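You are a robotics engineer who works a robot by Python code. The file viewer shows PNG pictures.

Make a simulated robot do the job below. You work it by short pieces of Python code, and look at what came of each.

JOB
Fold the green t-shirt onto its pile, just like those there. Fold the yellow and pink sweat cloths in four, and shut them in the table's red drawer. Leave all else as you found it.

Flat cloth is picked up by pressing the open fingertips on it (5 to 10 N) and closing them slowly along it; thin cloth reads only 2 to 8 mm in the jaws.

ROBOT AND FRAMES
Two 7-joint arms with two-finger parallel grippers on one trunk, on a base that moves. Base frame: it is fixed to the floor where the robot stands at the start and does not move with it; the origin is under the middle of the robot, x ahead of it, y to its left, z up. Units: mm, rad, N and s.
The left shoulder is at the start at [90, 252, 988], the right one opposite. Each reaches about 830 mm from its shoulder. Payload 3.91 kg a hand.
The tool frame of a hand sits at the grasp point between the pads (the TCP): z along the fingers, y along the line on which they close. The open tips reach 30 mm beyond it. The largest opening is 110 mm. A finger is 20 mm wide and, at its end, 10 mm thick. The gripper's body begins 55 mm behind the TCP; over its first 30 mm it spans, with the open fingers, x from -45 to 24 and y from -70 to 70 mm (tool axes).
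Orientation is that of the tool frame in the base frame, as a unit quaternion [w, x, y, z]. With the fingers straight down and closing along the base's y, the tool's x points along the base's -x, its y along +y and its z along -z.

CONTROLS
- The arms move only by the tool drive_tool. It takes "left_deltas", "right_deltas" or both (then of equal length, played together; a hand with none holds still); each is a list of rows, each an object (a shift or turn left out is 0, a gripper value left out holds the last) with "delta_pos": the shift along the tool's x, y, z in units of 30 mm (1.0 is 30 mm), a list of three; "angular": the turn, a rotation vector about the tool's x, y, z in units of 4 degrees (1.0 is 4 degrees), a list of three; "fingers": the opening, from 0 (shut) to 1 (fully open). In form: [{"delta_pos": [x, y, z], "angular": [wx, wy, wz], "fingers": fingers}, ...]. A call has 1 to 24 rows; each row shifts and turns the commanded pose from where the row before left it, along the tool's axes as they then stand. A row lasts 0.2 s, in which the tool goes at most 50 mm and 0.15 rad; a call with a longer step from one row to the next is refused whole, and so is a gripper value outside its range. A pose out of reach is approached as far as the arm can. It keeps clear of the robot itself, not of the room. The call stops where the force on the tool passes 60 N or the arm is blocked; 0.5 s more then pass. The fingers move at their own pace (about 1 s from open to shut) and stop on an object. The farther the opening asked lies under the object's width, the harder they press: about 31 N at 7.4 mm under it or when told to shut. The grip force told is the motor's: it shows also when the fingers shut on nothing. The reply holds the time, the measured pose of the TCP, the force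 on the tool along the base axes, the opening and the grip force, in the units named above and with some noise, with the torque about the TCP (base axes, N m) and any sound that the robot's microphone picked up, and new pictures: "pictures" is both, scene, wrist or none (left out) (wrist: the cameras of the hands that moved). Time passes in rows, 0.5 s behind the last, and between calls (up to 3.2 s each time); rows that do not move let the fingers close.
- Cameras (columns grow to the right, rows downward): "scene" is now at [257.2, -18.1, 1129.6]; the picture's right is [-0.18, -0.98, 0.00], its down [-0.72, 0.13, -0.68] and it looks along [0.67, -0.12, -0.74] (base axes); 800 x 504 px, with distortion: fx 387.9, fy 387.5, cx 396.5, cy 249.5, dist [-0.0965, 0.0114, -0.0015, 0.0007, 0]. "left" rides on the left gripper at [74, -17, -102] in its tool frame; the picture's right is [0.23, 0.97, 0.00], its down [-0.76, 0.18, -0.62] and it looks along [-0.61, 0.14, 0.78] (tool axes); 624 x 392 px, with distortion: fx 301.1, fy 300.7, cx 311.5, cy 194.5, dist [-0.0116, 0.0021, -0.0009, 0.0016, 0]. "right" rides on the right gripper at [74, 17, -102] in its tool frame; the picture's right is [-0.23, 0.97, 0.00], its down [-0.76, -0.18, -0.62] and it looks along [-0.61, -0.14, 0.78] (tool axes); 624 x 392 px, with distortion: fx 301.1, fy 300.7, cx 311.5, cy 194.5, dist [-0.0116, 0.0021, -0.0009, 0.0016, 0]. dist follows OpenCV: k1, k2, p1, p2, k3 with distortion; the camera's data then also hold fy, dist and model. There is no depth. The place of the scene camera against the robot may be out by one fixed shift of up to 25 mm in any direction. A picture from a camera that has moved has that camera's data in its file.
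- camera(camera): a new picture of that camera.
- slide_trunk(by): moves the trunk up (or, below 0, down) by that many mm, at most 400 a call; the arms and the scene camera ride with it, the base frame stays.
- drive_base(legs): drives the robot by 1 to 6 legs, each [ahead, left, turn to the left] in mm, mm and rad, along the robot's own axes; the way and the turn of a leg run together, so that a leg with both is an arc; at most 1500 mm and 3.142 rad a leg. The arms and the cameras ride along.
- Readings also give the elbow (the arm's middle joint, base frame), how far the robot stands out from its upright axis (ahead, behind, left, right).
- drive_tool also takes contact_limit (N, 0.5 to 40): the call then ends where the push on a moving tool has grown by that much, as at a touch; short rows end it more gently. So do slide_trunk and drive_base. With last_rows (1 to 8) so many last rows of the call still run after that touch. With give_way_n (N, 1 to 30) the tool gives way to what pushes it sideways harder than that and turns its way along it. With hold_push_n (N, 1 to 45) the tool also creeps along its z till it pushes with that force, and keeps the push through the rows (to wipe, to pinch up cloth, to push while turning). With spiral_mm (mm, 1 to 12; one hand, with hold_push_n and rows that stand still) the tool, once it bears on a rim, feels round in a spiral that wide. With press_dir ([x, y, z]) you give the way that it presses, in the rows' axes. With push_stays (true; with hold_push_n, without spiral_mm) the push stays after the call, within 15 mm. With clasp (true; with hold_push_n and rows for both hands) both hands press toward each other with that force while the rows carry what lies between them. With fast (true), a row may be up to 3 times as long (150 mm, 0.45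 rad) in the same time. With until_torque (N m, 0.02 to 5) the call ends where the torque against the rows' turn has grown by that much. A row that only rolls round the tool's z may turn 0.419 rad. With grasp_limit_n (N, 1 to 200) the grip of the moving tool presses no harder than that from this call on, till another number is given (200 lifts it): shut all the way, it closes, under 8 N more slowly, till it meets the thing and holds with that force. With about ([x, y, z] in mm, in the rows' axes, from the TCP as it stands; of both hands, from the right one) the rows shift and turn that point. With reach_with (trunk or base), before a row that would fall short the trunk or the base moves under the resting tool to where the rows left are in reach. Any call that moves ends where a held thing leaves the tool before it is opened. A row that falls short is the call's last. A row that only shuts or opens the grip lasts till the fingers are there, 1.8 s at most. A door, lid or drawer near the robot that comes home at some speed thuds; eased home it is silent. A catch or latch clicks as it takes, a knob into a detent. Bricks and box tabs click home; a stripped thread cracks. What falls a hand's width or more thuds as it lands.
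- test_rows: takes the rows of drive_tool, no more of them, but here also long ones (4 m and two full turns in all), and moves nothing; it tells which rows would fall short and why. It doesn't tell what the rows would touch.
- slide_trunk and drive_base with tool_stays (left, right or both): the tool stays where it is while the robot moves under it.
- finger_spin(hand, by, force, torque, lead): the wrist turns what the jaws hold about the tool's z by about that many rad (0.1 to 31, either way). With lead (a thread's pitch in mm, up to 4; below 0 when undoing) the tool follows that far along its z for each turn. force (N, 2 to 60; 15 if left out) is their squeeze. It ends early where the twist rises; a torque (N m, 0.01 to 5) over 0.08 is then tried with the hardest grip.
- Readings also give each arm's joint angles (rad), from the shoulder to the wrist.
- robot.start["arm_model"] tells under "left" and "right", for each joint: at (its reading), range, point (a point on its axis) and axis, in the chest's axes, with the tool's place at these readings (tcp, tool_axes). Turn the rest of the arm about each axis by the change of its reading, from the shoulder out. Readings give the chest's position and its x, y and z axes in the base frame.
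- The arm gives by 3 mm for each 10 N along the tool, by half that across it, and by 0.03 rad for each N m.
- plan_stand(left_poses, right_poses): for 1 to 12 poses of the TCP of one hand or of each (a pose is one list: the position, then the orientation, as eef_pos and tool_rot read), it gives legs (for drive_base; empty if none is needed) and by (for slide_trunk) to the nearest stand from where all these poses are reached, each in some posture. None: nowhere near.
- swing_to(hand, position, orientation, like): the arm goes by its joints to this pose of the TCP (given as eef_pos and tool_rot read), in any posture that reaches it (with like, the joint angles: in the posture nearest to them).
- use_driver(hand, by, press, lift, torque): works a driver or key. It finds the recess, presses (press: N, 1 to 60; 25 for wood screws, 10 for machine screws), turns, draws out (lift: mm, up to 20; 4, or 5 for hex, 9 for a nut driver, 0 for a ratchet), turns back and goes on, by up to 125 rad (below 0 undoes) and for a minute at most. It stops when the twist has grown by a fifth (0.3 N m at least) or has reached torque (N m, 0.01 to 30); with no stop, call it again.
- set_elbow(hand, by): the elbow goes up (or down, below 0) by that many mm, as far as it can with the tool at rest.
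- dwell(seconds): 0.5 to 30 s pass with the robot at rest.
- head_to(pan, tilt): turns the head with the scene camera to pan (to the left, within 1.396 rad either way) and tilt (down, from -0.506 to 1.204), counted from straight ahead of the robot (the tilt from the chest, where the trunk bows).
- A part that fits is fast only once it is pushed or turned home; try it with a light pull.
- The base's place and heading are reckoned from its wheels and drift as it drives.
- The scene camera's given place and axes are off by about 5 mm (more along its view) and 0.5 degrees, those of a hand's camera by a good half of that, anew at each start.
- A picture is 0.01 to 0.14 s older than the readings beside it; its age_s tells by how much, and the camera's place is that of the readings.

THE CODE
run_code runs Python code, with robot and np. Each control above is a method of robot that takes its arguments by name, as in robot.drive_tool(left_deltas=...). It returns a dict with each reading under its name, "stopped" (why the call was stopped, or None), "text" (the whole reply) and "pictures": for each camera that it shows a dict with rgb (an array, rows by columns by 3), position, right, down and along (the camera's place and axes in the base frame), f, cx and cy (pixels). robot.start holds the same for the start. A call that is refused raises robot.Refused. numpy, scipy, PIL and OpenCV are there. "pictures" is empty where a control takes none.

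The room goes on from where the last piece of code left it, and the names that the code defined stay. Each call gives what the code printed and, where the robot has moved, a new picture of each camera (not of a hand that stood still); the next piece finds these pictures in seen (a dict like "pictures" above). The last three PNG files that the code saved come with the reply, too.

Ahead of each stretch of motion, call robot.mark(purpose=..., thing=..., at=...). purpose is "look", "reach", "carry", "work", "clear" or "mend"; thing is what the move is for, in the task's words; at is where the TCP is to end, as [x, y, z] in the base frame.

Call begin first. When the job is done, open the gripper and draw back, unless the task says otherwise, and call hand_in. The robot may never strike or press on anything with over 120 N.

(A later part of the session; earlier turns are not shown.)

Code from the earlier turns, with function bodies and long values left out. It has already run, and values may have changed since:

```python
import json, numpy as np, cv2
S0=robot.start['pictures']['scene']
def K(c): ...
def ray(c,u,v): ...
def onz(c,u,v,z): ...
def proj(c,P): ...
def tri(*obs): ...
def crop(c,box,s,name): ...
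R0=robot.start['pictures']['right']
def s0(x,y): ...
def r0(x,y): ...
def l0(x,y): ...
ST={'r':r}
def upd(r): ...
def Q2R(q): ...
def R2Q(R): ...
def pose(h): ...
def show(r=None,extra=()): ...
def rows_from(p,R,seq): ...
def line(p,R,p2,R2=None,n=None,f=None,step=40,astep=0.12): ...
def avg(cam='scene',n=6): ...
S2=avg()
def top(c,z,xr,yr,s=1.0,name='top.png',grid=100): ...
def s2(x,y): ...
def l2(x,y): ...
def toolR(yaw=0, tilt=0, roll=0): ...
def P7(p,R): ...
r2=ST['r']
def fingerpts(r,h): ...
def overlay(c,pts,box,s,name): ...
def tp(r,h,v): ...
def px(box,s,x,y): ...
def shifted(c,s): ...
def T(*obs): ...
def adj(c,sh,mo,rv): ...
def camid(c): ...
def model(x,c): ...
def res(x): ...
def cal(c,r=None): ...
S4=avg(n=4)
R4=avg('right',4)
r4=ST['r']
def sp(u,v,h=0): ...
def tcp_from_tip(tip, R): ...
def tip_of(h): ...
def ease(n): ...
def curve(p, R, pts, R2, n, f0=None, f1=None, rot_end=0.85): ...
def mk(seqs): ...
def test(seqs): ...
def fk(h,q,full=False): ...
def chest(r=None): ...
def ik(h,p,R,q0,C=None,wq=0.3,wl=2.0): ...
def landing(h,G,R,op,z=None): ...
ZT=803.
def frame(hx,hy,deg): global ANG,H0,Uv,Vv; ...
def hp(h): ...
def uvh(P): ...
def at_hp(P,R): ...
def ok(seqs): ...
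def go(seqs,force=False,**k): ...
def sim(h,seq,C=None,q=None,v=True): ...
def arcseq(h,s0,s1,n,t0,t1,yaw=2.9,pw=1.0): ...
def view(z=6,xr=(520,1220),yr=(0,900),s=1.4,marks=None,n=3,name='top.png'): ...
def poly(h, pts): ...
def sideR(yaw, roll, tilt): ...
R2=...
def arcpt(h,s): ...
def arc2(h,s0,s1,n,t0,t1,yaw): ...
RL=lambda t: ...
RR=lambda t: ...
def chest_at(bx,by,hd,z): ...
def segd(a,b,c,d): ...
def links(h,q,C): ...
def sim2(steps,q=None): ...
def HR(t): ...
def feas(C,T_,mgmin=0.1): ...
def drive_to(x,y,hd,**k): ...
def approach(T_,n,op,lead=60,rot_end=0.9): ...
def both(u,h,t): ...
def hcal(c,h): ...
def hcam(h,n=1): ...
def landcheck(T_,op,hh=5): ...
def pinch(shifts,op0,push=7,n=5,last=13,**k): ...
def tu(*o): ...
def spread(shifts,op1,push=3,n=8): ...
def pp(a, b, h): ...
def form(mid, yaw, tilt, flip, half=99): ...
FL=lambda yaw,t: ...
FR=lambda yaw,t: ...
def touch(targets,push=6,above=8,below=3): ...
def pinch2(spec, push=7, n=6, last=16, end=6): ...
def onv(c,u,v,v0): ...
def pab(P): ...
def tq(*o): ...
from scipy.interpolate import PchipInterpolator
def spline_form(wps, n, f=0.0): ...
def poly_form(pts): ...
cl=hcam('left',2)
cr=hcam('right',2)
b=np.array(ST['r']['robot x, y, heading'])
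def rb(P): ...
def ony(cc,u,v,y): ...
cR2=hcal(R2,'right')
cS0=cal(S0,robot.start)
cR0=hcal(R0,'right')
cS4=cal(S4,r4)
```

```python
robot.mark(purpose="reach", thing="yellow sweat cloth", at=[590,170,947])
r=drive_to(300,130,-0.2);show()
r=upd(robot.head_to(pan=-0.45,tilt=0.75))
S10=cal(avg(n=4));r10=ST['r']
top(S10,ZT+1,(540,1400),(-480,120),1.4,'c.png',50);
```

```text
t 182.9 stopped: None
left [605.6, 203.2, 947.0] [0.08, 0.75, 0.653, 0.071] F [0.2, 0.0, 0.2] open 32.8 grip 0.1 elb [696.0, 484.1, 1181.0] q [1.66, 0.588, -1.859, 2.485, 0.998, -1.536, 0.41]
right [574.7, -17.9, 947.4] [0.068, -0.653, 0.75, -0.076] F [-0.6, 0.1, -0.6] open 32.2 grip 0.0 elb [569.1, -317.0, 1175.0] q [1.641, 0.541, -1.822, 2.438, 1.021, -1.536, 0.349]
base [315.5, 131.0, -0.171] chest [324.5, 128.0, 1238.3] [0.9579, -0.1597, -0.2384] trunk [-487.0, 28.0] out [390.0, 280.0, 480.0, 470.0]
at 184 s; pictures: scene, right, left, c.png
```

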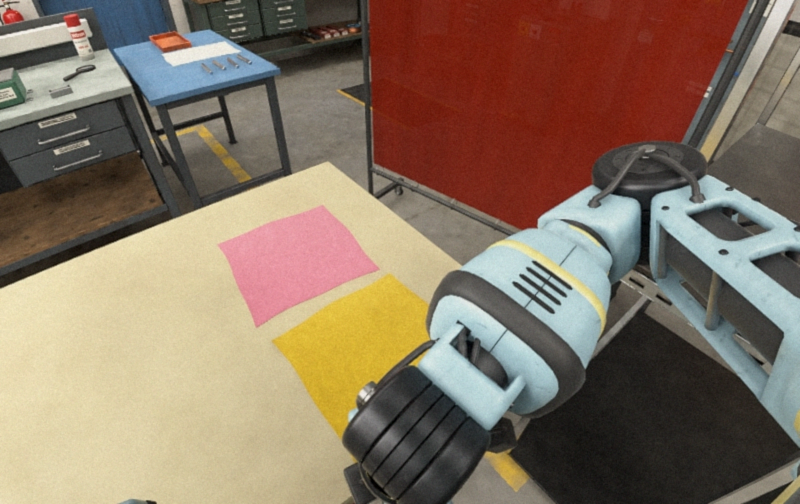

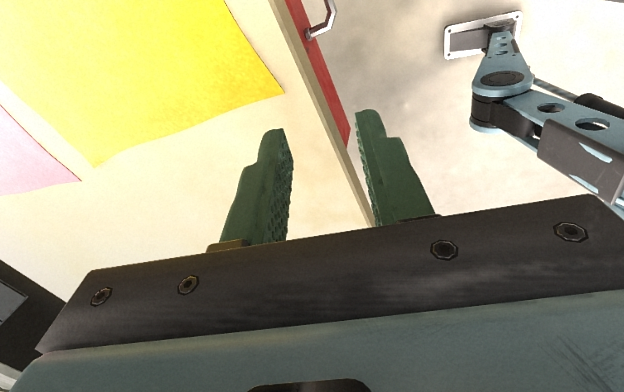

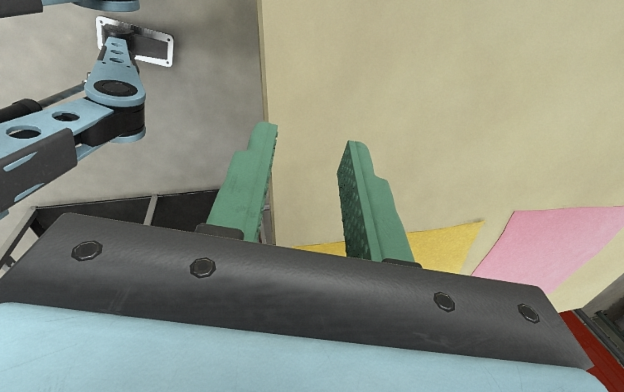

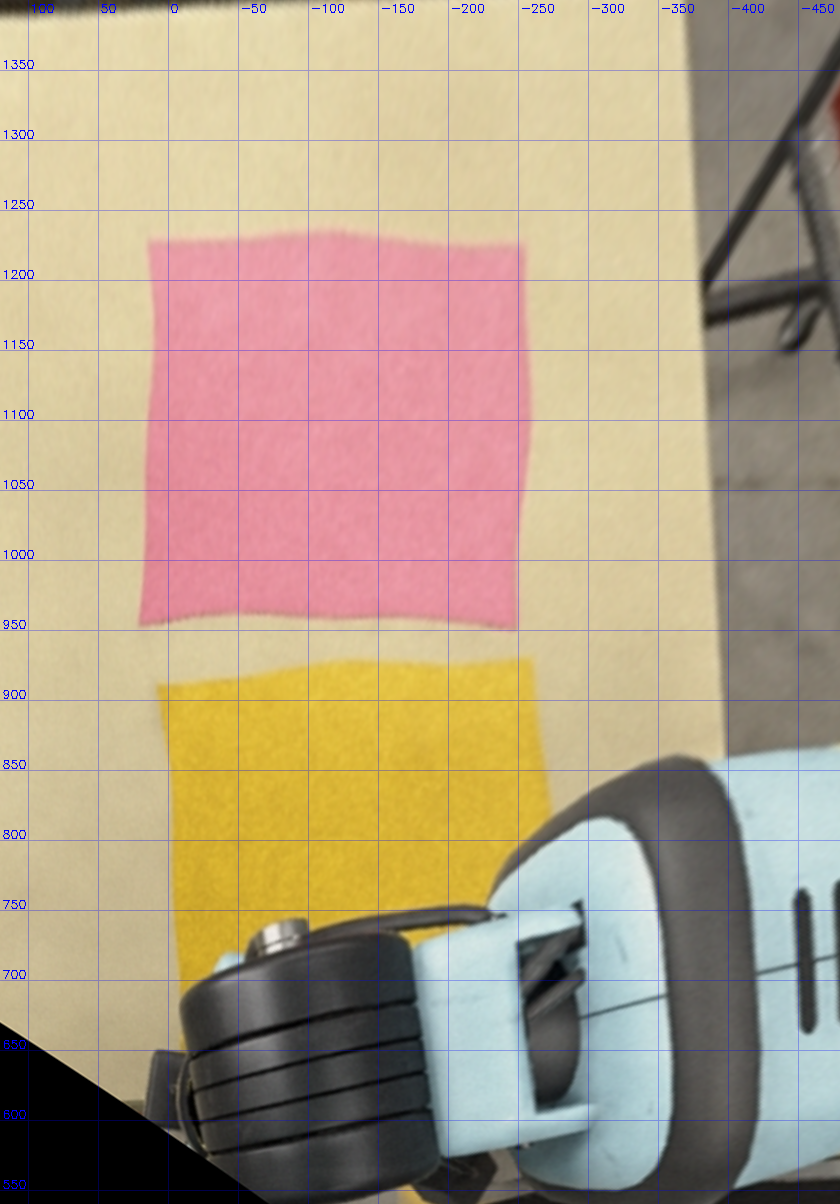

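```python
zs=list(range(0,1400,100));pts=np.array([[629,-527,z] for z in zs])
print(list(zip(zs,proj(S10,pts).round().tolist())))
overlay(S10,pts,(480,0,800,504),2,'a.png')
print(list(zip(zs,proj(cS0,np.array([[622,-537,z] for z in zs])).round().tolist())))
cl=hcam('left',2);crop(cl,(0,170,200,330),5,'b.png')
for z in (900,950): print(z,onz(S10,640,290,z).round(),onz(S10,665,305,z).round(),onz(cS0,780,138,z).round())
```

```text
[(0, [505.0, 454.0]), (100, [512.0, 444.0]), (200, [519.0, 432.0]), (300, [527.0, 418.0]), (400, [536.0, 402.0]), (500, [547.0, 384.0]), (600, [559.0, 363.0]), (700, [573.0, 338.0]), (800, [589.0, 308.0]), (900, [608.0, 273.0]), (1000, [631.0, 230.0]), (1100, [657.0, 177.0]), (1200, [689.0, 111.0]), (1300, [726.0, 30.0])]
[(0, [545.0, 399.0]), (100, [555.0, 385.0]), (200, [568.0, 369.0]), (300, [582.0, 350.0]), (400, [598.0, 327.0]), (500, [618.0, 300.0]), (600, [641.0, 268.0]), (700, [668.0, 228.0]), (800, [702.0, 178.0]), (900, [742.0, 115.0]), (1000, [790.0, 36.0]), (1100, [855.0, -70.0]), (1200, [1024.0, -284.0]), (1300, [2796.0, -2153.0])]
900 [ 571. -538.  900.] [ 526. -543.  900.] [ 567. -546.  900.]
950 [ 560. -477.  950.] [ 520. -481.  950.] [ 498. -423.  950.]
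at 184 s; pictures: a.png, b.png
```

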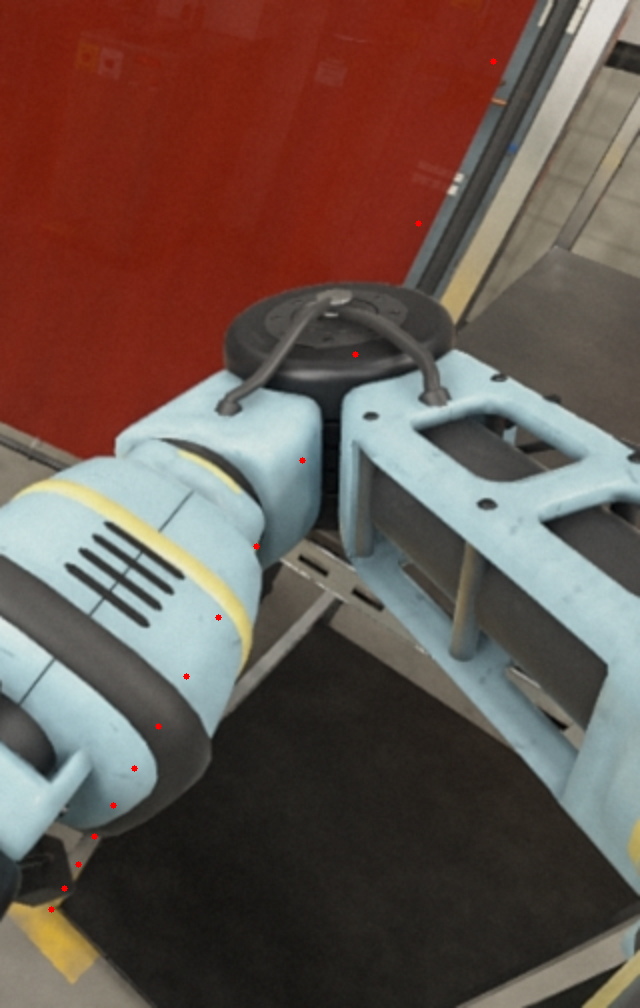

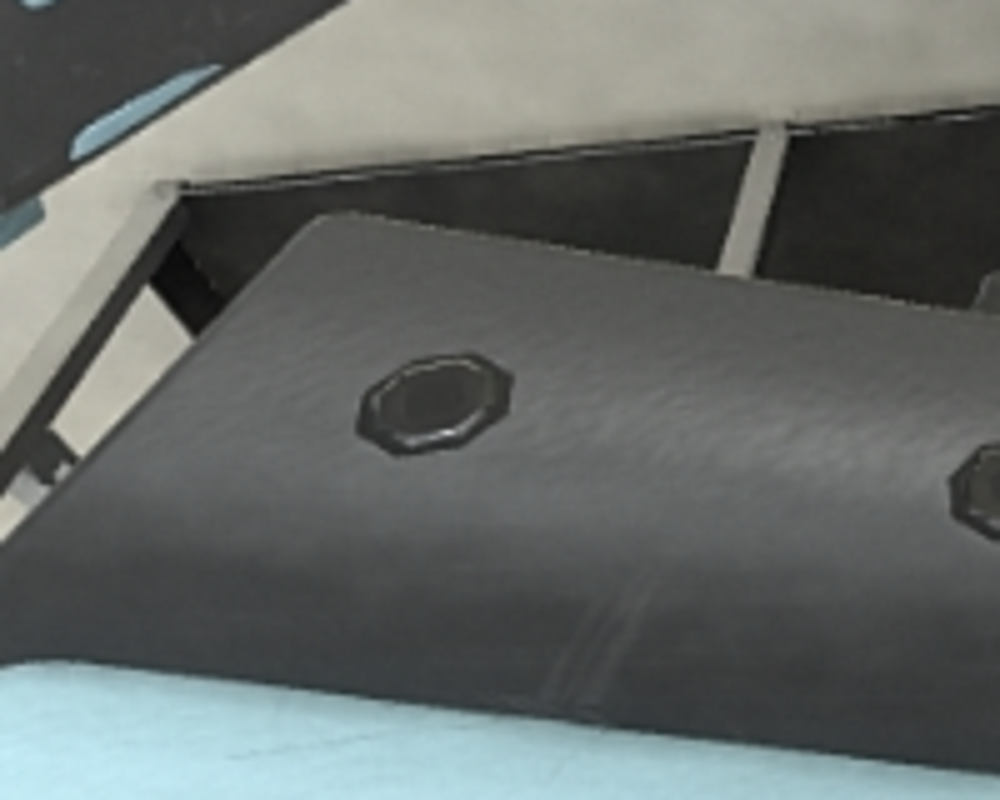

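```python
def uvh(P): return np.array(P)-[0,0,ZT]
def sim3(steps,q=None):
    q=q or {h:np.array(ST['r'][h+'_joint angles']) for h in('left','right')}
    for name,C,T_ in steps:
        s=name
        for h in T_:
            P,R=T_[h];q[h],ep,er,mg,el=ik(h,at_hp(P,R),R,q[h],C,wq=1.5,wl=1.0)
            s+=f' | {h[0]} err{ep:.0f} mg{mg:.2f} q{q[h].round(1)} elb{el.round()}'
        print(s)
    return q
W=lambda x,y,h:np.array([x,y,ZT+h],float)
C=chest()
sim3([('pinch',C,form(W(785,-138.5,1),184,0,1,112)),('top',C,form(W(810,-137,125),184,-10,1,112)),('rel',C,form(W(682,-146,18),184,-42,1,112)),('out',C,form(W(640,-149,60),184,-20,1,112))])
for z,bx in((1238,500),(1133,480)):
    C=chest_at(bx,110,-0.171,z)
    sim3([('pinch',C,form(W(1090,-115,1),179,0,1,112)),('top',C,form(W(965,-125,125),182,-10,1,112)),('rel',C,form(W(835,-130,18),182,-42,1,112)),('out',C,form(W(795,-132,60),182,-20,1,112))])
```

```text
pinch | l err0 mg0.27 q[ 1.4 -0.1 -1.7  0.9  1.3 -1.3 -0.2] elb[ 669.  250. 1107.] | r err0 mg0.80 q[ 1.5  0.7 -1.7  1.3  1.4 -1.2 -1.2] elb[ 526. -354. 1139.]
top | l err0 mg0.35 q[ 1.6 -0.1 -1.6  1.2  1.3 -1.5 -0. ] elb[ 699.  272. 1177.] | r err0 mg0.73 q[ 1.6  0.8 -1.6  1.5  1.4 -1.3 -1.1] elb[ 506. -386. 1191.]
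rel | l err0 mg0.16 q[ 1.4 -0.2 -2.   1.5  0.5 -1.7  0.6] elb[ 645.  221. 1088.] | r err0 mg0.43 q[ 1.   1.3 -1.5  2.1  0.2 -0.7 -0.3] elb[ 341. -442. 1139.]
out | l err0 mg0.25 q[ 1.4 -0.2 -1.8  1.7  0.9 -1.7  0.5] elb[ 665.  244. 1105.] | r err0 mg0.32 q[ 1.2  1.3 -1.5  2.2  0.9 -1.  -0.8] elb[ 345. -449. 1169.]
pinch | l err18 mg0.09 q[ 1.5 -0.3 -1.5  0.2  1.3 -1.2 -0.9] elb[ 831.  176. 1127.] | r err2 mg0.18 q[ 1.5  0.1 -1.5  0.2  1.4 -1.3 -1.6] elb[ 795. -191. 1124.]
top | l err0 mg0.47 q[ 1.6  0.1 -1.6  1.5  1.2 -1.5  0. ] elb[ 890.  292. 1163.] | r err0 mg0.62 q[ 1.5  0.8 -1.4  1.7  1.3 -1.4 -0.9] elb[ 674. -408. 1164.]
rel | l err0 mg0.22 q[ 1.3 -0.2 -2.   1.7  0.5 -1.8  0.7] elb[ 836.  229. 1076.] | r err0 mg0.30 q[ 0.9  1.2 -1.5  2.2  0.  -0.8 -0.2] elb[ 514. -457. 1124.]
out | l err0 mg0.29 q[ 1.4 -0.1 -1.8  1.8  0.8 -1.7  0.6] elb[ 856.  251. 1097.] | r err0 mg0.18 q[ 1.1  1.3 -1.4  2.3  0.8 -1.1 -0.6] elb[ 524. -465. 1156.]
pinch | l err0 mg0.30 q[ 1.9 -0.1 -1.5  0.7  1.4 -1.5 -0.6] elb[ 893.  230. 1060.] | r err0 mg0.55 q[ 1.9  0.4 -1.5  0.9  1.4 -1.5 -1.2] elb[ 791. -303. 1063.]
top | l err0 mg0.36 q[ 2.1  0.1 -1.5  1.6  1.4 -1.6  0.1] elb[ 916.  294. 1126.] | r err0 mg0.46 q[ 2.   0.9 -1.4  1.8  1.4 -1.5 -0.9] elb[ 688. -426. 1113.]
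rel | l err0 mg0.15 q[ 1.9 -0.2 -1.9  2.   0.9 -1.9  0.9] elb[ 881.  196. 1077.] | r err0 mg0.00 q[ 1.5  1.4 -1.6  2.5  0.3 -1.  -0.3] elb[ 514. -480. 1080.]
out | l err0 mg0.29 q[ 2.  -0.1 -1.7  2.   1.2 -1.7  0.8] elb[ 897.  225. 1102.] | r err5 mg0.00 q[ 1.7  1.4 -1.5  2.5  1.1 -1.3 -0.6] elb[ 529. -481. 1098.]
at 184 s; pictures: none, as the robot has not moved
```

```python
robot.mark(purpose="reach", thing="yellow sweat cloth, middle line", at=[777,-27,858])
TG=form(W(785,-138.5,1),184,0,1,112);OP=46
r=go(approach({h:(P+[0,0,30],R) for h,(P,R) in TG.items()},13,OP,70));show()
landcheck(TG,OP,2)
c=view(z=1,xr=(580,1000),yr=(-380,100),s=2)
```

```text
t 187.3 stopped: None
left [776.8, -26.5, 864.5] [0.001, 0.683, 0.73, -0.001] F [0.1, 0.2, 0.4] open 45.8 grip 0.0 elb [681.0, 258.0, 1130.0] q [1.503, -0.106, -1.688, 1.03, 1.344, -1.344, -0.159]
right [792.8, -250.0, 864.6] [0.0, 0.731, -0.683, 0.001] F [-0.2, -0.2, 0.2] open 44.2 grip 0.0 elb [530.1, -360.9, 1173.9] q [1.618, 0.716, -1.812, 1.356, 1.497, -1.178, -1.131]
base [315.5, 130.9, -0.171] chest [324.8, 127.5, 1237.8] [0.9575, -0.1596, -0.2403] trunk [-487.0, 28.0] out [590.0, 280.0, 310.0, 520.0]
at 187 s; pictures: scene, right, left, a.png, top.png
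```

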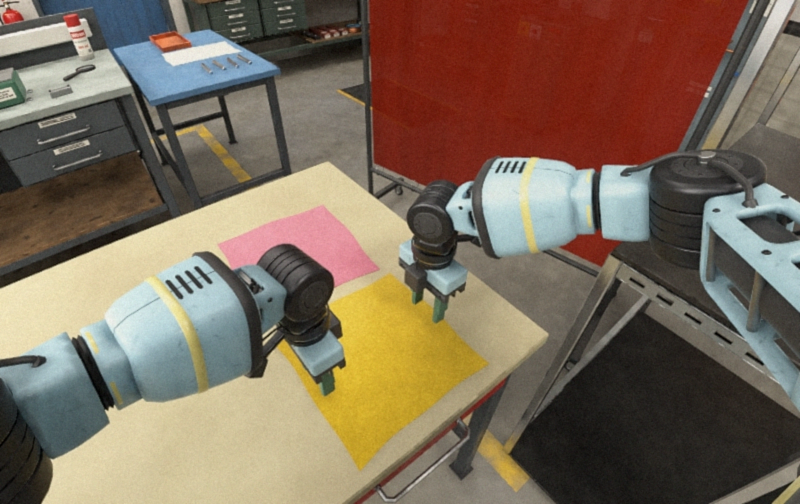

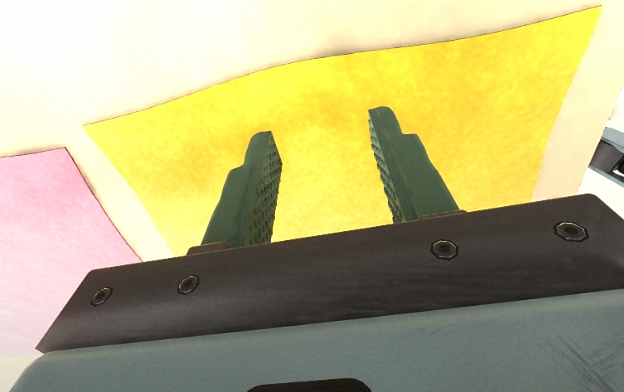

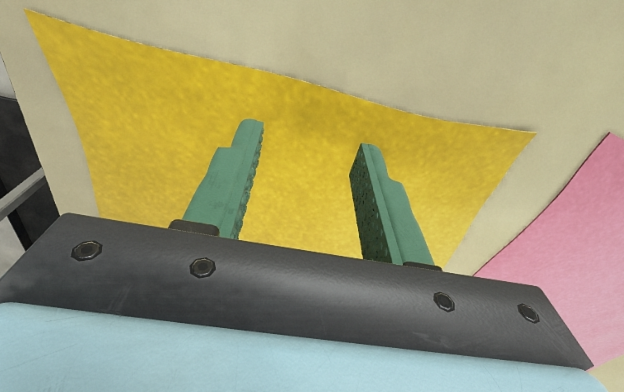

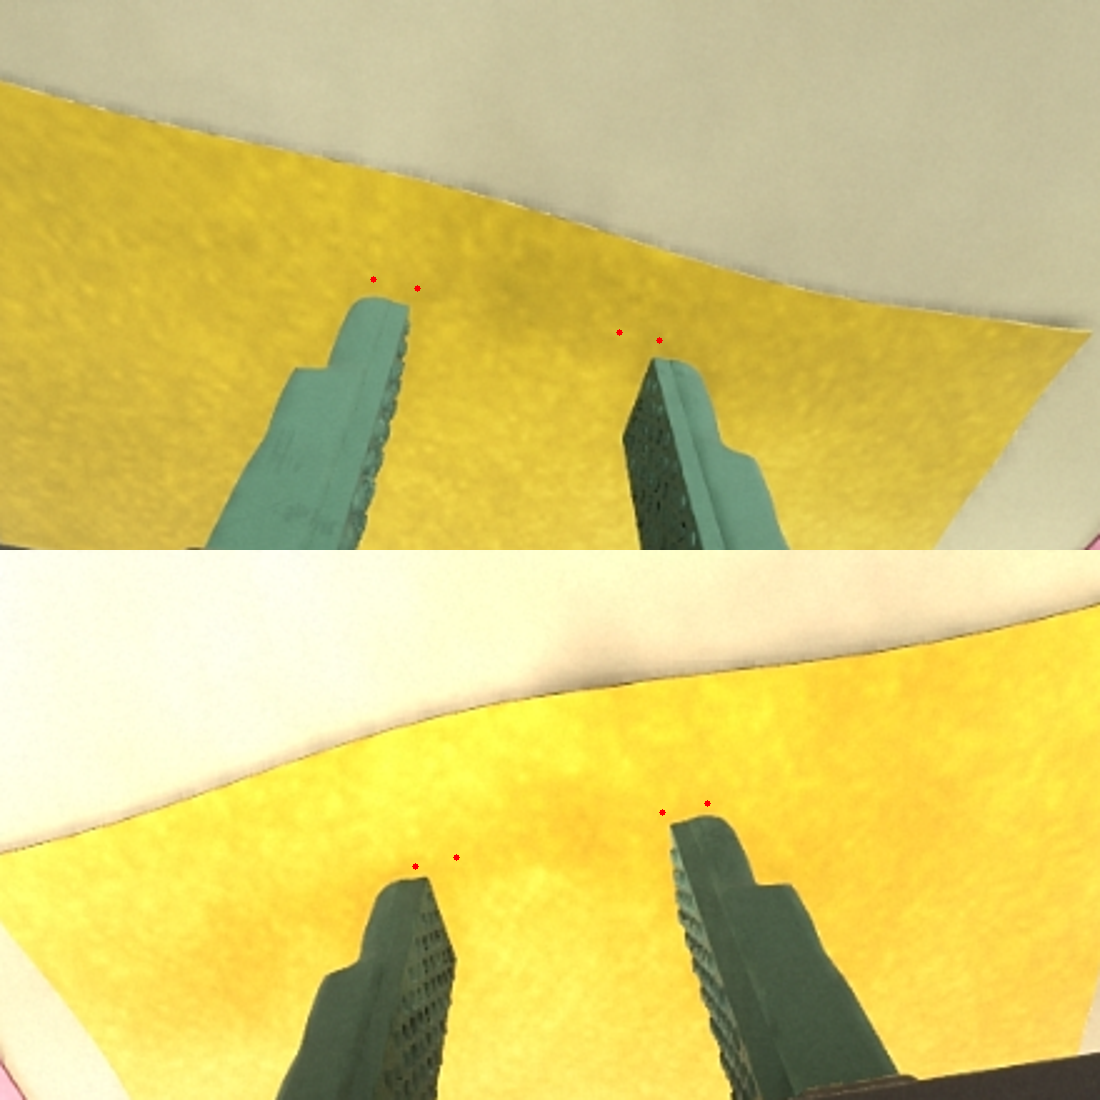

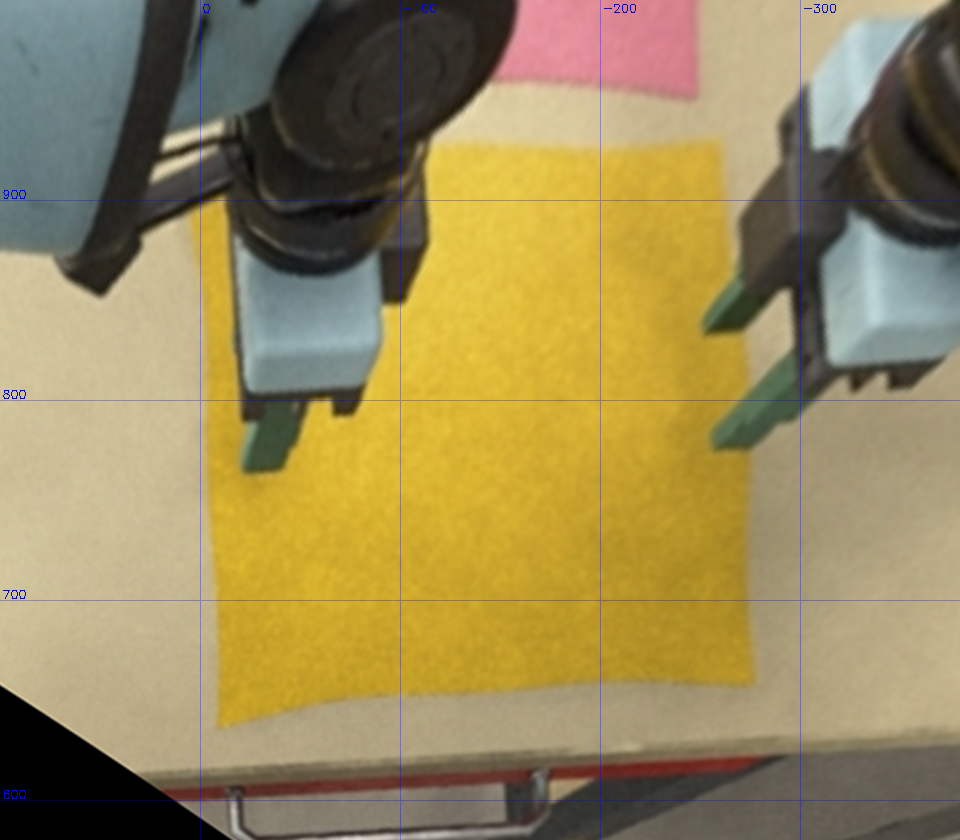

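```python
cl=hcam('left');cr=hcam('right')
a=[onz(cl,24,9,ZT+1),onz(cl,537,132,ZT+1)];b_=[onz(cr,602,5,ZT+1),onz(cr,83,125,ZT+1)]
print(np.round(a),np.round(b_),np.mean(a,0).round(1),np.mean(b_,0).round(1))
xl=np.mean(a,0)[0]+2;xr=np.mean(b_,0)[0]-1
assert abs(xl-777)<9 and abs(xr-793)<9
TG={'left':(W(xl,-24,1),TG['left'][1]),'right':(W(xr,-250,1),TG['right'][1])}
r=touch(TG,7,above=7,below=4)
assert min(r[h+'_contact_force'][2] for h in TG)>3
robot.mark(purpose="work", thing="yellow sweat cloth, pinch its middle line", at=[round(xl),-24,833])
r=pinch2({h:(np.zeros(3),TG[h][1]) for h in TG},n=6,last=13,end=3);show()
```

```text
[[634. -11. 804.]
 [909.   8. 804.]] [[ 657. -282.  804.]
 [ 935. -266.  804.]] [771.3  -1.3 804. ] [ 796.1 -274.   804. ]
{'left': (array([773.3, -23.8,  -0.1]), [2.0, 0.3, 7.3]), 'right': (array([ 795. , -249.8,    1.6]), [-1.5, -1.1, 9.9])}
t 193.5 stopped: None
left [773.0, -24.3, 832.9] [0.001, 0.679, 0.734, -0.001] F [-0.9, -0.3, 9.1] open 2.3 grip 30.8 elb [673.0, 252.9, 1110.9] q [1.443, -0.124, -1.698, 0.972, 1.304, -1.302, -0.173]
right [795.4, -249.8, 834.7] [0.0, 0.731, -0.682, -0.005] F [-0.9, 0.4, 6.2] open 2.2 grip 30.7 elb [535.9, -350.1, 1154.9] q [1.552, 0.672, -1.798, 1.262, 1.494, -1.143, -1.178]
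base [315.5, 130.9, -0.171] chest [323.7, 127.9, 1237.9] [0.9577, -0.1597, -0.2393] trunk [-486.0, 28.0] out [590.0, 280.0, 310.0, 510.0]
at 194 s; pictures: scene, right, left
```

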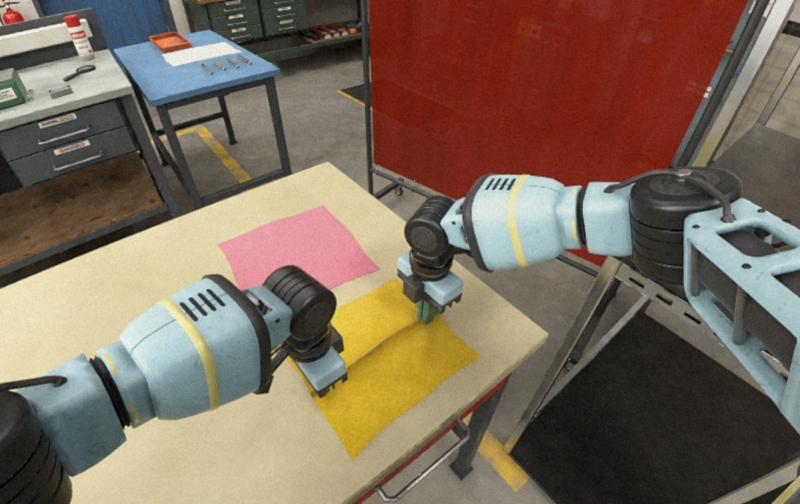

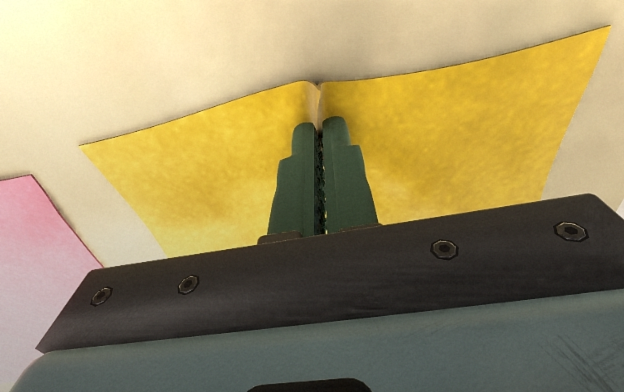

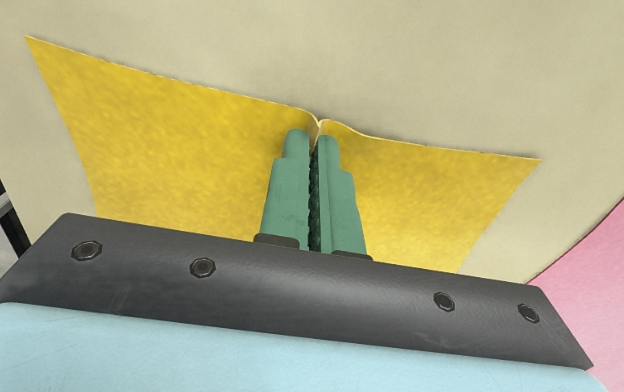

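```python
def spl(wps,n,half,f=0.0,hands=('left','right')):
    # wps: (x,y,h,yaw,tilt); the first is where the hands are now
    A_=np.array(wps,float);s=np.r_[0,np.cumsum(np.linalg.norm(np.diff(A_[:,:3],axis=0),axis=1))];I=PchipInterpolator(s,A_)
    seqs={h:[] for h in hands}
    for e in ease(n):
        w=I(e*s[-1]);T_=form(W(*w[:3]),w[3],w[4],1,half)
        for h in seqs: seqs[h].append((at_hp(*T_[h]),T_[h][1],f))
    return seqs
def now_form():
    l,r_=hp('left'),hp('right');m=(l+r_)/2;d=l-r_
    return m[0],m[1],m[2]-ZT,180+np.degrees(np.arctan2(-d[0],d[1])),np.linalg.norm(d[:2])/2
x,y,h_,yw,HF=now_form();print(x,y,h_,yw,HF)
robot.mark(purpose="work", thing="yellow sweat cloth, fold it in half", at=[660,-30,845])
r=go(spl([(x,y,h_,yw,0),(x+3,y,70,yw,-2),(815,y+3,140,184,-8)],11,HF+0.7));show()
```

```text
784.0919465768768 -136.99004837052868 0.8008103797426429 185.62399046494326 113.1499036431673
t 196.1 stopped: None
left [803.2, -21.1, 969.6] [0.046, 0.682, 0.728, 0.053] F [-0.1, -0.7, 0.0] open 2.3 grip 30.5 elb [700.9, 274.0, 1186.9] q [1.677, -0.047, -1.614, 1.199, 1.318, -1.48, -0.075]
right [819.0, -247.4, 969.8] [-0.05, 0.732, -0.678, 0.05] F [-0.5, 0.5, -0.5] open 2.2 grip 31.4 elb [518.1, -378.9, 1214.9] q [1.761, 0.791, -1.717, 1.494, 1.477, -1.262, -1.087]
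base [315.5, 130.9, -0.171] chest [324.7, 127.2, 1237.9] [0.9575, -0.1596, -0.2404] trunk [-486.0, 28.0] out [610.0, 280.0, 310.0, 540.0]
at 196 s; pictures: scene, right, left
```

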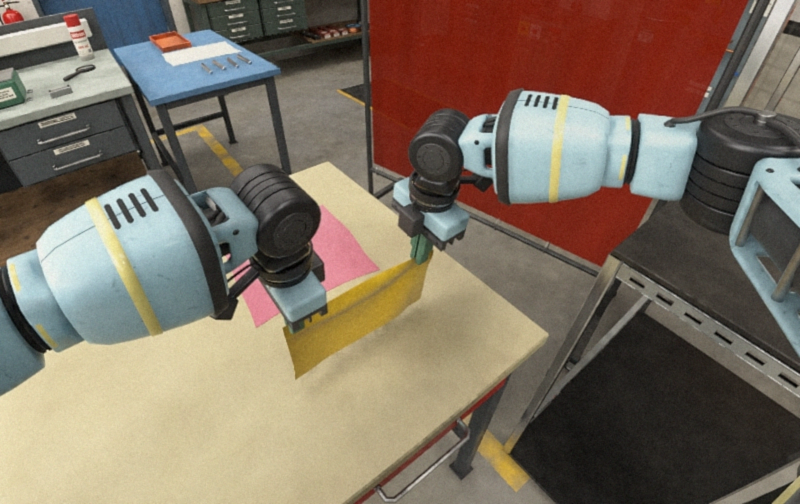

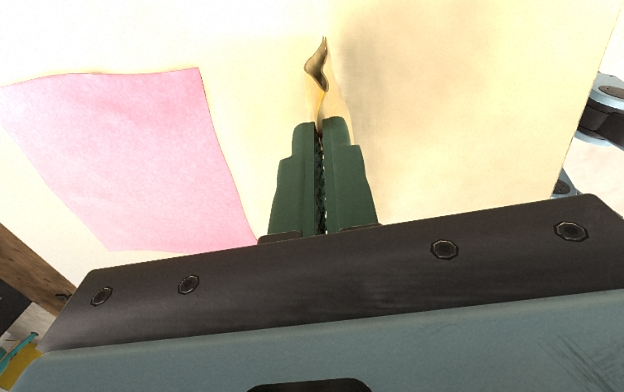

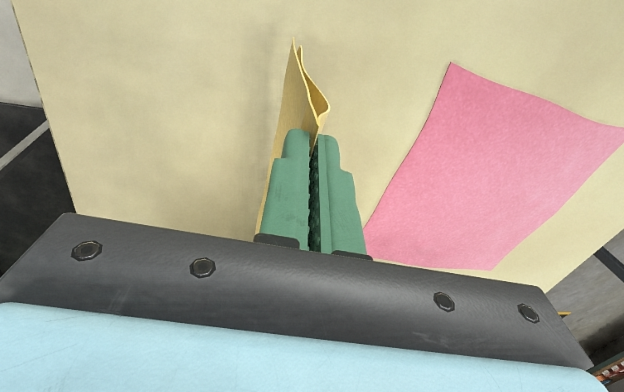

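```python
x,y,h_,yw,HF=now_form()
r=go(spl([(x,y,h_,yw,-8),(800,-135,115,183.5,-14),(760,-137,88,183,-24),(718,-139,54,183,-34),(684,-141,20,183,-43)],14,HF))
def polyf(pts,half):
    return {h:poly(h,[(*form(W(x,y,hh),yw,t,1,half+w)[h],f,n) for x,y,hh,yw,t,w,f,n in pts]) for h in('left','right')}
robot.mark(purpose="clear", thing="yellow sweat cloth, let go", at=[630,-30,915])
r=go(polyf([(683,-141,21,183,-43,0,0.22,3),(652,-142,32,183,-33,0,0.25,3),(650,-142,85,183,-12,4,0.35,4)],HF));show()
c=view(z=3,xr=(580,1000),yr=(-380,100),s=2)
```

```text
t 203.9 stopped: None
left [637.9, -24.8, 917.1] [0.07, 0.684, 0.722, 0.077] F [0.0, 0.4, 0.4] open 39.1 grip 0.1 elb [686.0, 267.2, 1135.0] q [1.524, -0.077, -1.707, 1.681, 1.086, -1.587, 0.442]
right [650.2, -259.0, 917.3] [-0.072, 0.722, -0.684, 0.074] F [-0.4, -0.1, -0.8] open 38.9 grip 0.1 elb [385.0, -446.0, 1200.0] q [1.62, 1.23, -1.785, 2.138, 1.134, -1.131, -0.777]
base [315.4, 130.9, -0.171] chest [324.6, 127.5, 1238.0] [0.9576, -0.1596, -0.2399] trunk [-486.0, 28.0] out [440.0, 280.0, 310.0, 630.0]
at 204 s; pictures: scene, right, left, top.png
```

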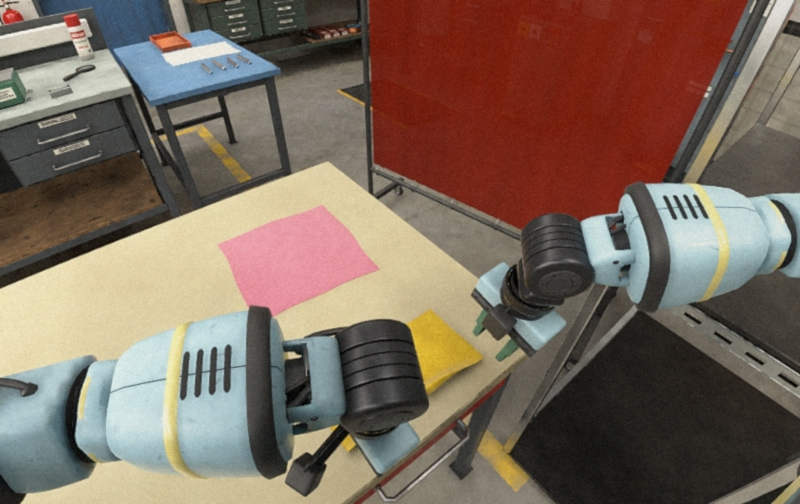

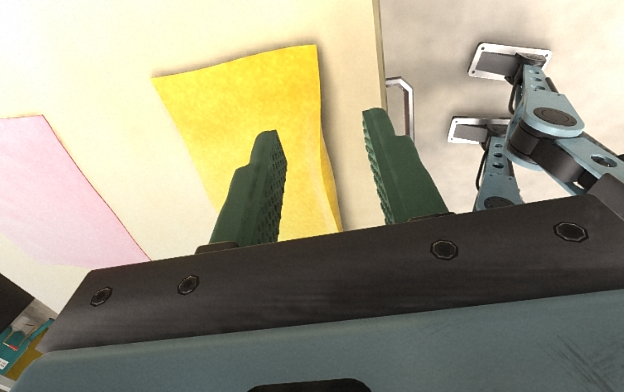

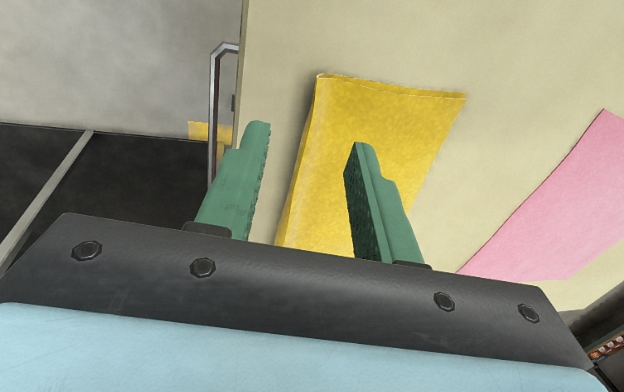

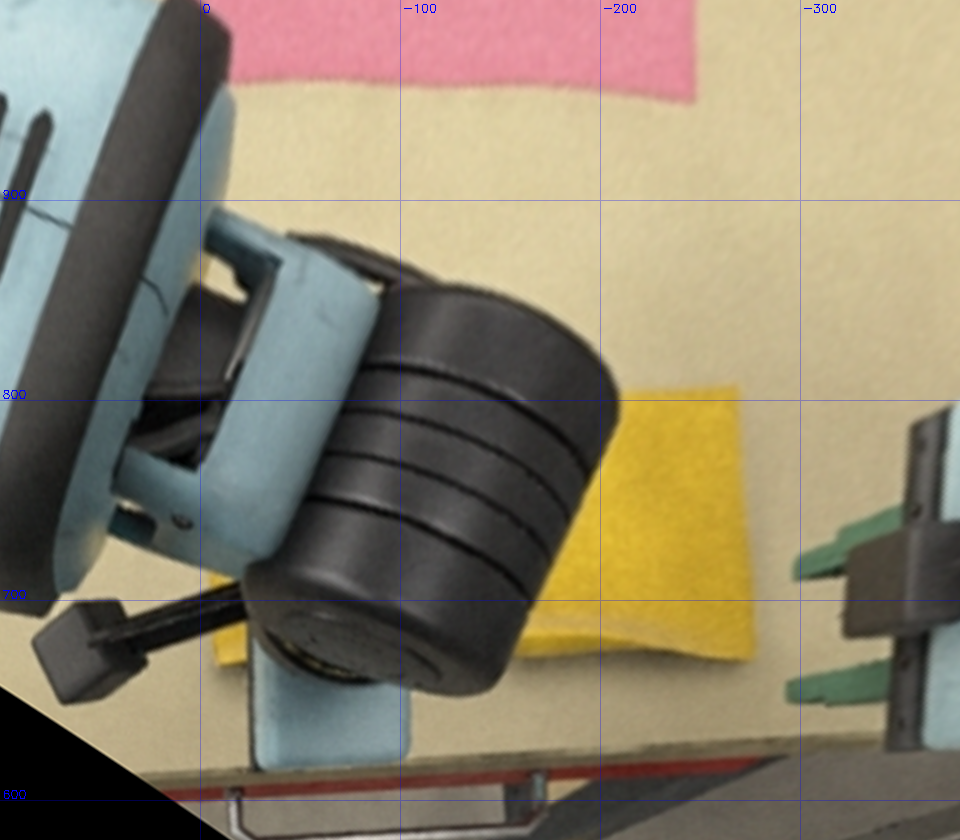

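```python
robot.mark(purpose="reach", thing="pink sweat cloth, middle line", at=[1092,-8,863])
r=upd(robot.slide_trunk(by=-100,tool_stays='both'));show()
r=drive_to(478,105,-0.171);show()
TG=form(W(1090,-121,1),179.3,0,1,112)
r=go(approach({h:(P+[0,0,30],R) for h,(P,R) in TG.items()},13,OP,60));show()
```

```text
t 206.1 stopped: None
left [637.7, -25.0, 917.4] [0.07, 0.684, 0.722, 0.078] F [0.0, 0.1, 0.4] open 39.1 grip 0.1 elb [729.1, 247.0, 1052.9] q [1.831, -0.113, -1.471, 1.861, 1.21, -1.869, 0.552]
right [649.7, -259.2, 917.9] [-0.077, 0.722, -0.683, 0.076] F [-0.4, -0.2, -0.8] open 38.9 grip 0.0 elb [377.0, -463.0, 1116.0] q [1.953, 1.391, -1.534, 2.368, 1.356, -1.386, -0.794]
base [315.5, 130.9, -0.171] chest [366.0, 120.6, 1133.1] [0.8717, -0.1453, -0.4681] trunk [-386.0, 128.0] out [460.0, 300.0, 310.0, 640.0]
t 207.9 stopped: None
left [795.9, -51.0, 916.7] [0.07, 0.685, 0.721, 0.077] F [0.0, 0.0, 0.1] open 39.1 grip 0.0 elb [886.9, 221.0, 1052.9] q [1.831, -0.113, -1.471, 1.861, 1.208, -1.869, 0.55]
right [808.2, -285.4, 916.8] [-0.077, 0.721, -0.684, 0.075] F [-0.4, 0.0, -0.3] open 38.9 grip 0.0 elb [534.0, -489.3, 1115.2] q [1.951, 1.389, -1.536, 2.367, 1.354, -1.384, -0.794]
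base [476.4, 102.4, -0.167] chest [524.6, 94.9, 1133.0] [0.8712, -0.1462, -0.4687] trunk [-388.0, 126.0] out [460.0, 300.0, 310.0, 640.0]
t 210.9 stopped: None
left [1091.5, -8.5, 864.0] [-0.001, 0.711, 0.703, 0.001] F [0.0, -0.1, 0.5] open 45.1 grip 0.1 elb [895.1, 227.9, 1073.8] q [1.901, -0.089, -1.477, 0.723, 1.384, -1.525, -0.607]
right [1088.7, -233.9, 863.4] [0.0, -0.704, 0.71, 0.0] F [0.0, -0.1, 0.2] open 44.9 grip 0.1 elb [791.9, -315.0, 1081.1] q [1.922, 0.417, -1.524, 0.946, 1.473, -1.491, -1.197]
base [476.8, 102.2, -0.167] chest [524.7, 94.6, 1132.4] [0.871, -0.1462, -0.4691] trunk [-388.0, 126.0] out [720.0, 300.0, 310.0, 430.0]
at 211 s; pictures: scene, right, left
```

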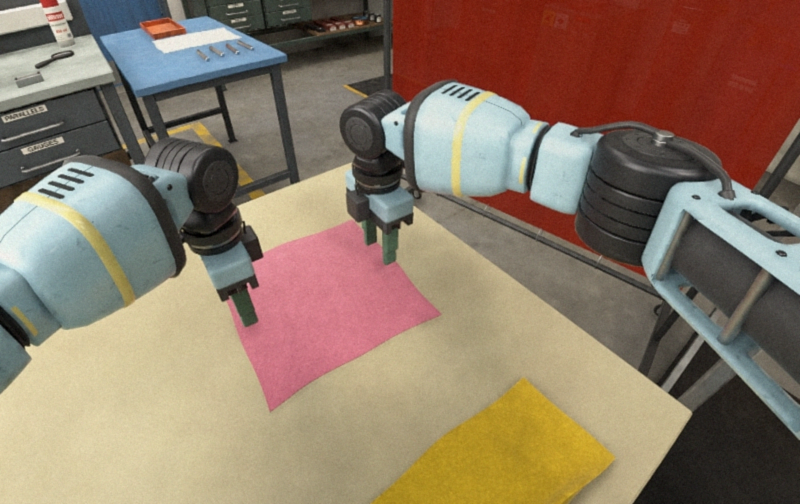

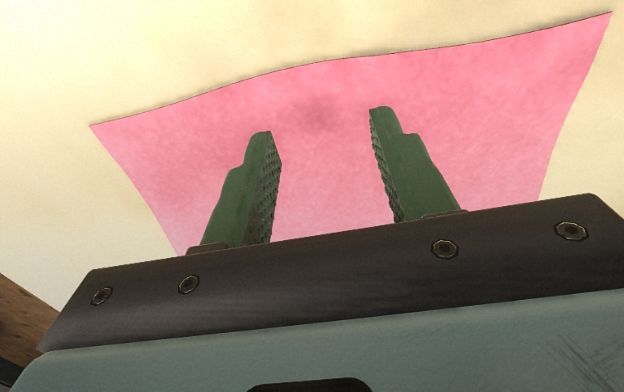

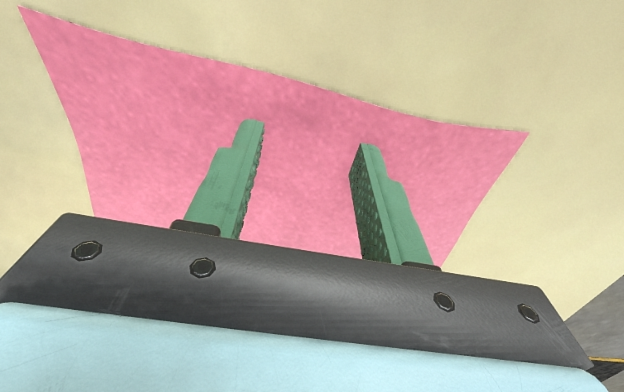

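```python
cl=hcam('left');cr=hcam('right')
a=[onz(cl,17,6,ZT+1),onz(cl,529,132,ZT+1)];b_=[onz(cr,612,12,ZT+1),onz(cr,89,125,ZT+1)]
print(np.round(a),np.round(b_),np.mean(a,0).round(1),np.mean(b_,0).round(1))
ml=np.mean(a,0);mr=np.mean(b_,0)
assert abs(ml[0]-1091)<10 and abs(mr[0]-1089)<10
TG={'left':(W(ml[0]+1,ml[1]-23,1),TG['left'][1]),'right':(W(mr[0],mr[1]+22,1),TG['right'][1])}
r=touch(TG,7,above=7,below=4)
assert min(r[h+'_contact_force'][2] for h in TG)>3
robot.mark(purpose="work", thing="pink sweat cloth, pinch its middle line", at=TG['left'][0].round().tolist())
r=pinch2({h:(np.zeros(3),TG[h][1]) for h in TG},n=6,last=13,end=3);show()
assert min(r[h+'_opening'] for h in TG)>1.2
x,y,h_,yw,HF=now_form();print(x,y,h_,yw,HF)
robot.mark(purpose="work", thing="pink sweat cloth, fold it in half", at=[825,-10,845])
r=go(spl([(x,y,h_,yw,0),(x-2,y,70,yw,-2),(x-5,y,142,182,-10)],10,HF+0.7));show()
```

```text
[[ 947.   20.  804.]
 [1221.   15.  804.]] [[ 946. -252.  804.]
 [1224. -260.  804.]] [1084.2   17.2  804. ] [1084.8 -256.   804. ]
{'left': (array([1084.6,   -6.1,   -0.4]), [0.8, 0.0, 7.9]), 'right': (array([1084. , -233. ,    1.8]), [0.1, -0.6, 7.5])}
t 217.0 stopped: None
left [1084.4, -6.1, 832.6] [0.0, 0.711, 0.703, 0.0] F [0.6, 0.1, 7.0] open 3.1 grip 3.9 elb [892.0, 231.0, 1055.9] q [1.841, -0.08, -1.484, 0.737, 1.347, -1.482, -0.599]
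right [1084.1, -232.8, 834.7] [-0.001, -0.703, 0.712, 0.002] F [-0.4, -0.3, 7.1] open 2.2 grip 31.1 elb [790.9, -312.1, 1069.0] q [1.878, 0.408, -1.545, 0.927, 1.47, -1.44, -1.203]
base [476.8, 102.3, -0.167] chest [523.3, 95.2, 1133.8] [0.8724, -0.1465, -0.4663] trunk [-389.0, 126.0] out [710.0, 300.0, 310.0, 420.0]
1084.1865334942136 -119.4283950185685 0.650149826500865 179.89207722052208 113.32859606221986
t 219.5 stopped: None
left [1070.0, -4.9, 971.5] [0.059, 0.692, 0.717, 0.06] F [0.1, -1.4, -0.2] open 2.3 grip 30.7 elb [911.0, 273.0, 1123.1] q [2.042, 0.054, -1.426, 1.134, 1.332, -1.642, -0.311]
right [1078.2, -233.8, 970.6] [-0.061, 0.717, -0.692, 0.059] F [-0.3, 1.5, -0.4] open 2.2 grip 31.0 elb [764.9, -360.0, 1128.0] q [2.059, 0.576, -1.468, 1.26, 1.463, -1.52, -1.093]
base [476.8, 102.3, -0.167] chest [524.5, 94.9, 1133.4] [0.8716, -0.1463, -0.4679] trunk [-389.0, 126.0] out [700.0, 300.0, 320.0, 480.0]
at 220 s; pictures: scene, right, left
```

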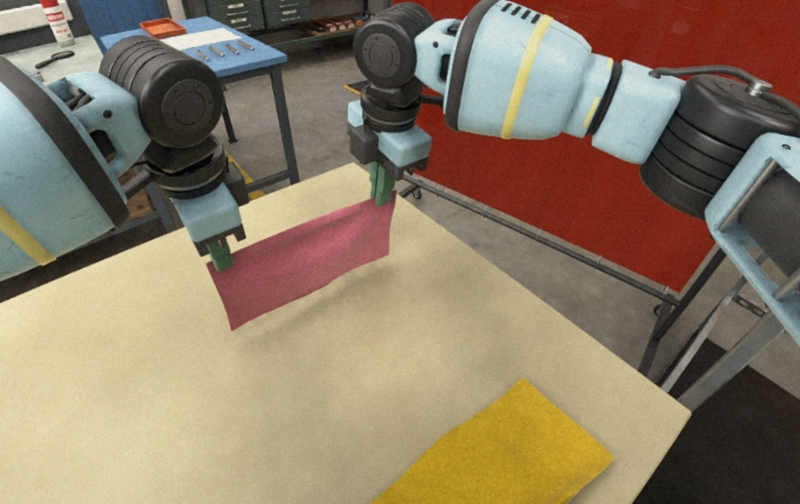

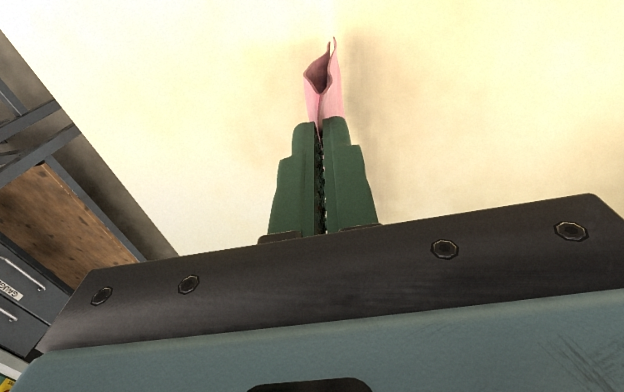

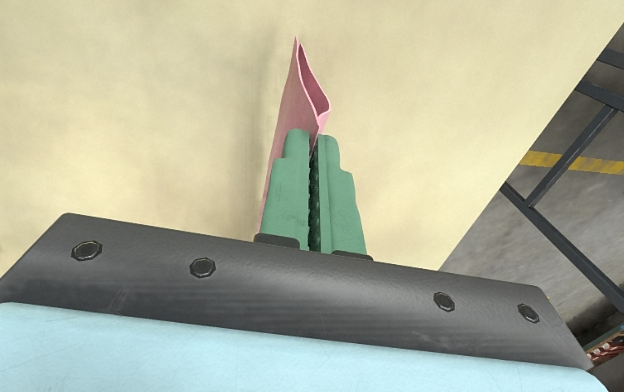

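```python
b=ST['r']['robot x, y, heading']
r=drive_to(b[0]-108,b[1]+10,b[2])
x,y,h_,yw,HF=now_form();print(x,y,h_,yw,HF);HF-=0.5
r=go(spl([(x,y,h_,yw,-10),(960,y-1,115,182.5,-15),(923,y-3,88,183,-24),(882,y-5,54,183,-34),(848,y-7,20,183,-42)],14,HF))
robot.mark(purpose="clear", thing="pink sweat cloth, let go", at=[800,0,915])
r=go(polyf([(847,y-7,21,183,-42,0,0.22,3),(818,y-8,34,183,-33,0,0.25,3),(812,y-8,85,183,-15,4,0.35,4)],HF));show()
c=view(z=3,xr=(580,1040),yr=(-380,100),s=2)
```

```text
971.1827627349594 -108.24186936459358 137.74278961218567 182.19202675999915 114.25846169865761
t 229.2 stopped: None
left [798.7, 1.1, 915.9] [0.094, 0.682, 0.719, 0.095] F [-0.1, 0.0, 0.1] open 38.4 grip 0.0 elb [801.0, 303.1, 1073.0] q [1.897, 0.108, -1.487, 1.796, 1.171, -1.744, 0.284]
right [810.5, -234.2, 916.1] [-0.096, 0.72, -0.682, 0.092] F [-1.0, 0.0, -0.9] open 38.2 grip 0.1 elb [535.0, -448.0, 1099.9] q [1.916, 1.047, -1.48, 2.065, 1.3, -1.393, -0.757]
base [370.6, 114.3, -0.162] chest [415.3, 104.6, 1133.3] [0.8719, -0.1445, -0.4679] trunk [-388.0, 126.0] out [540.0, 300.0, 320.0, 590.0]
at 229 s; pictures: scene, right, left, top.png
```

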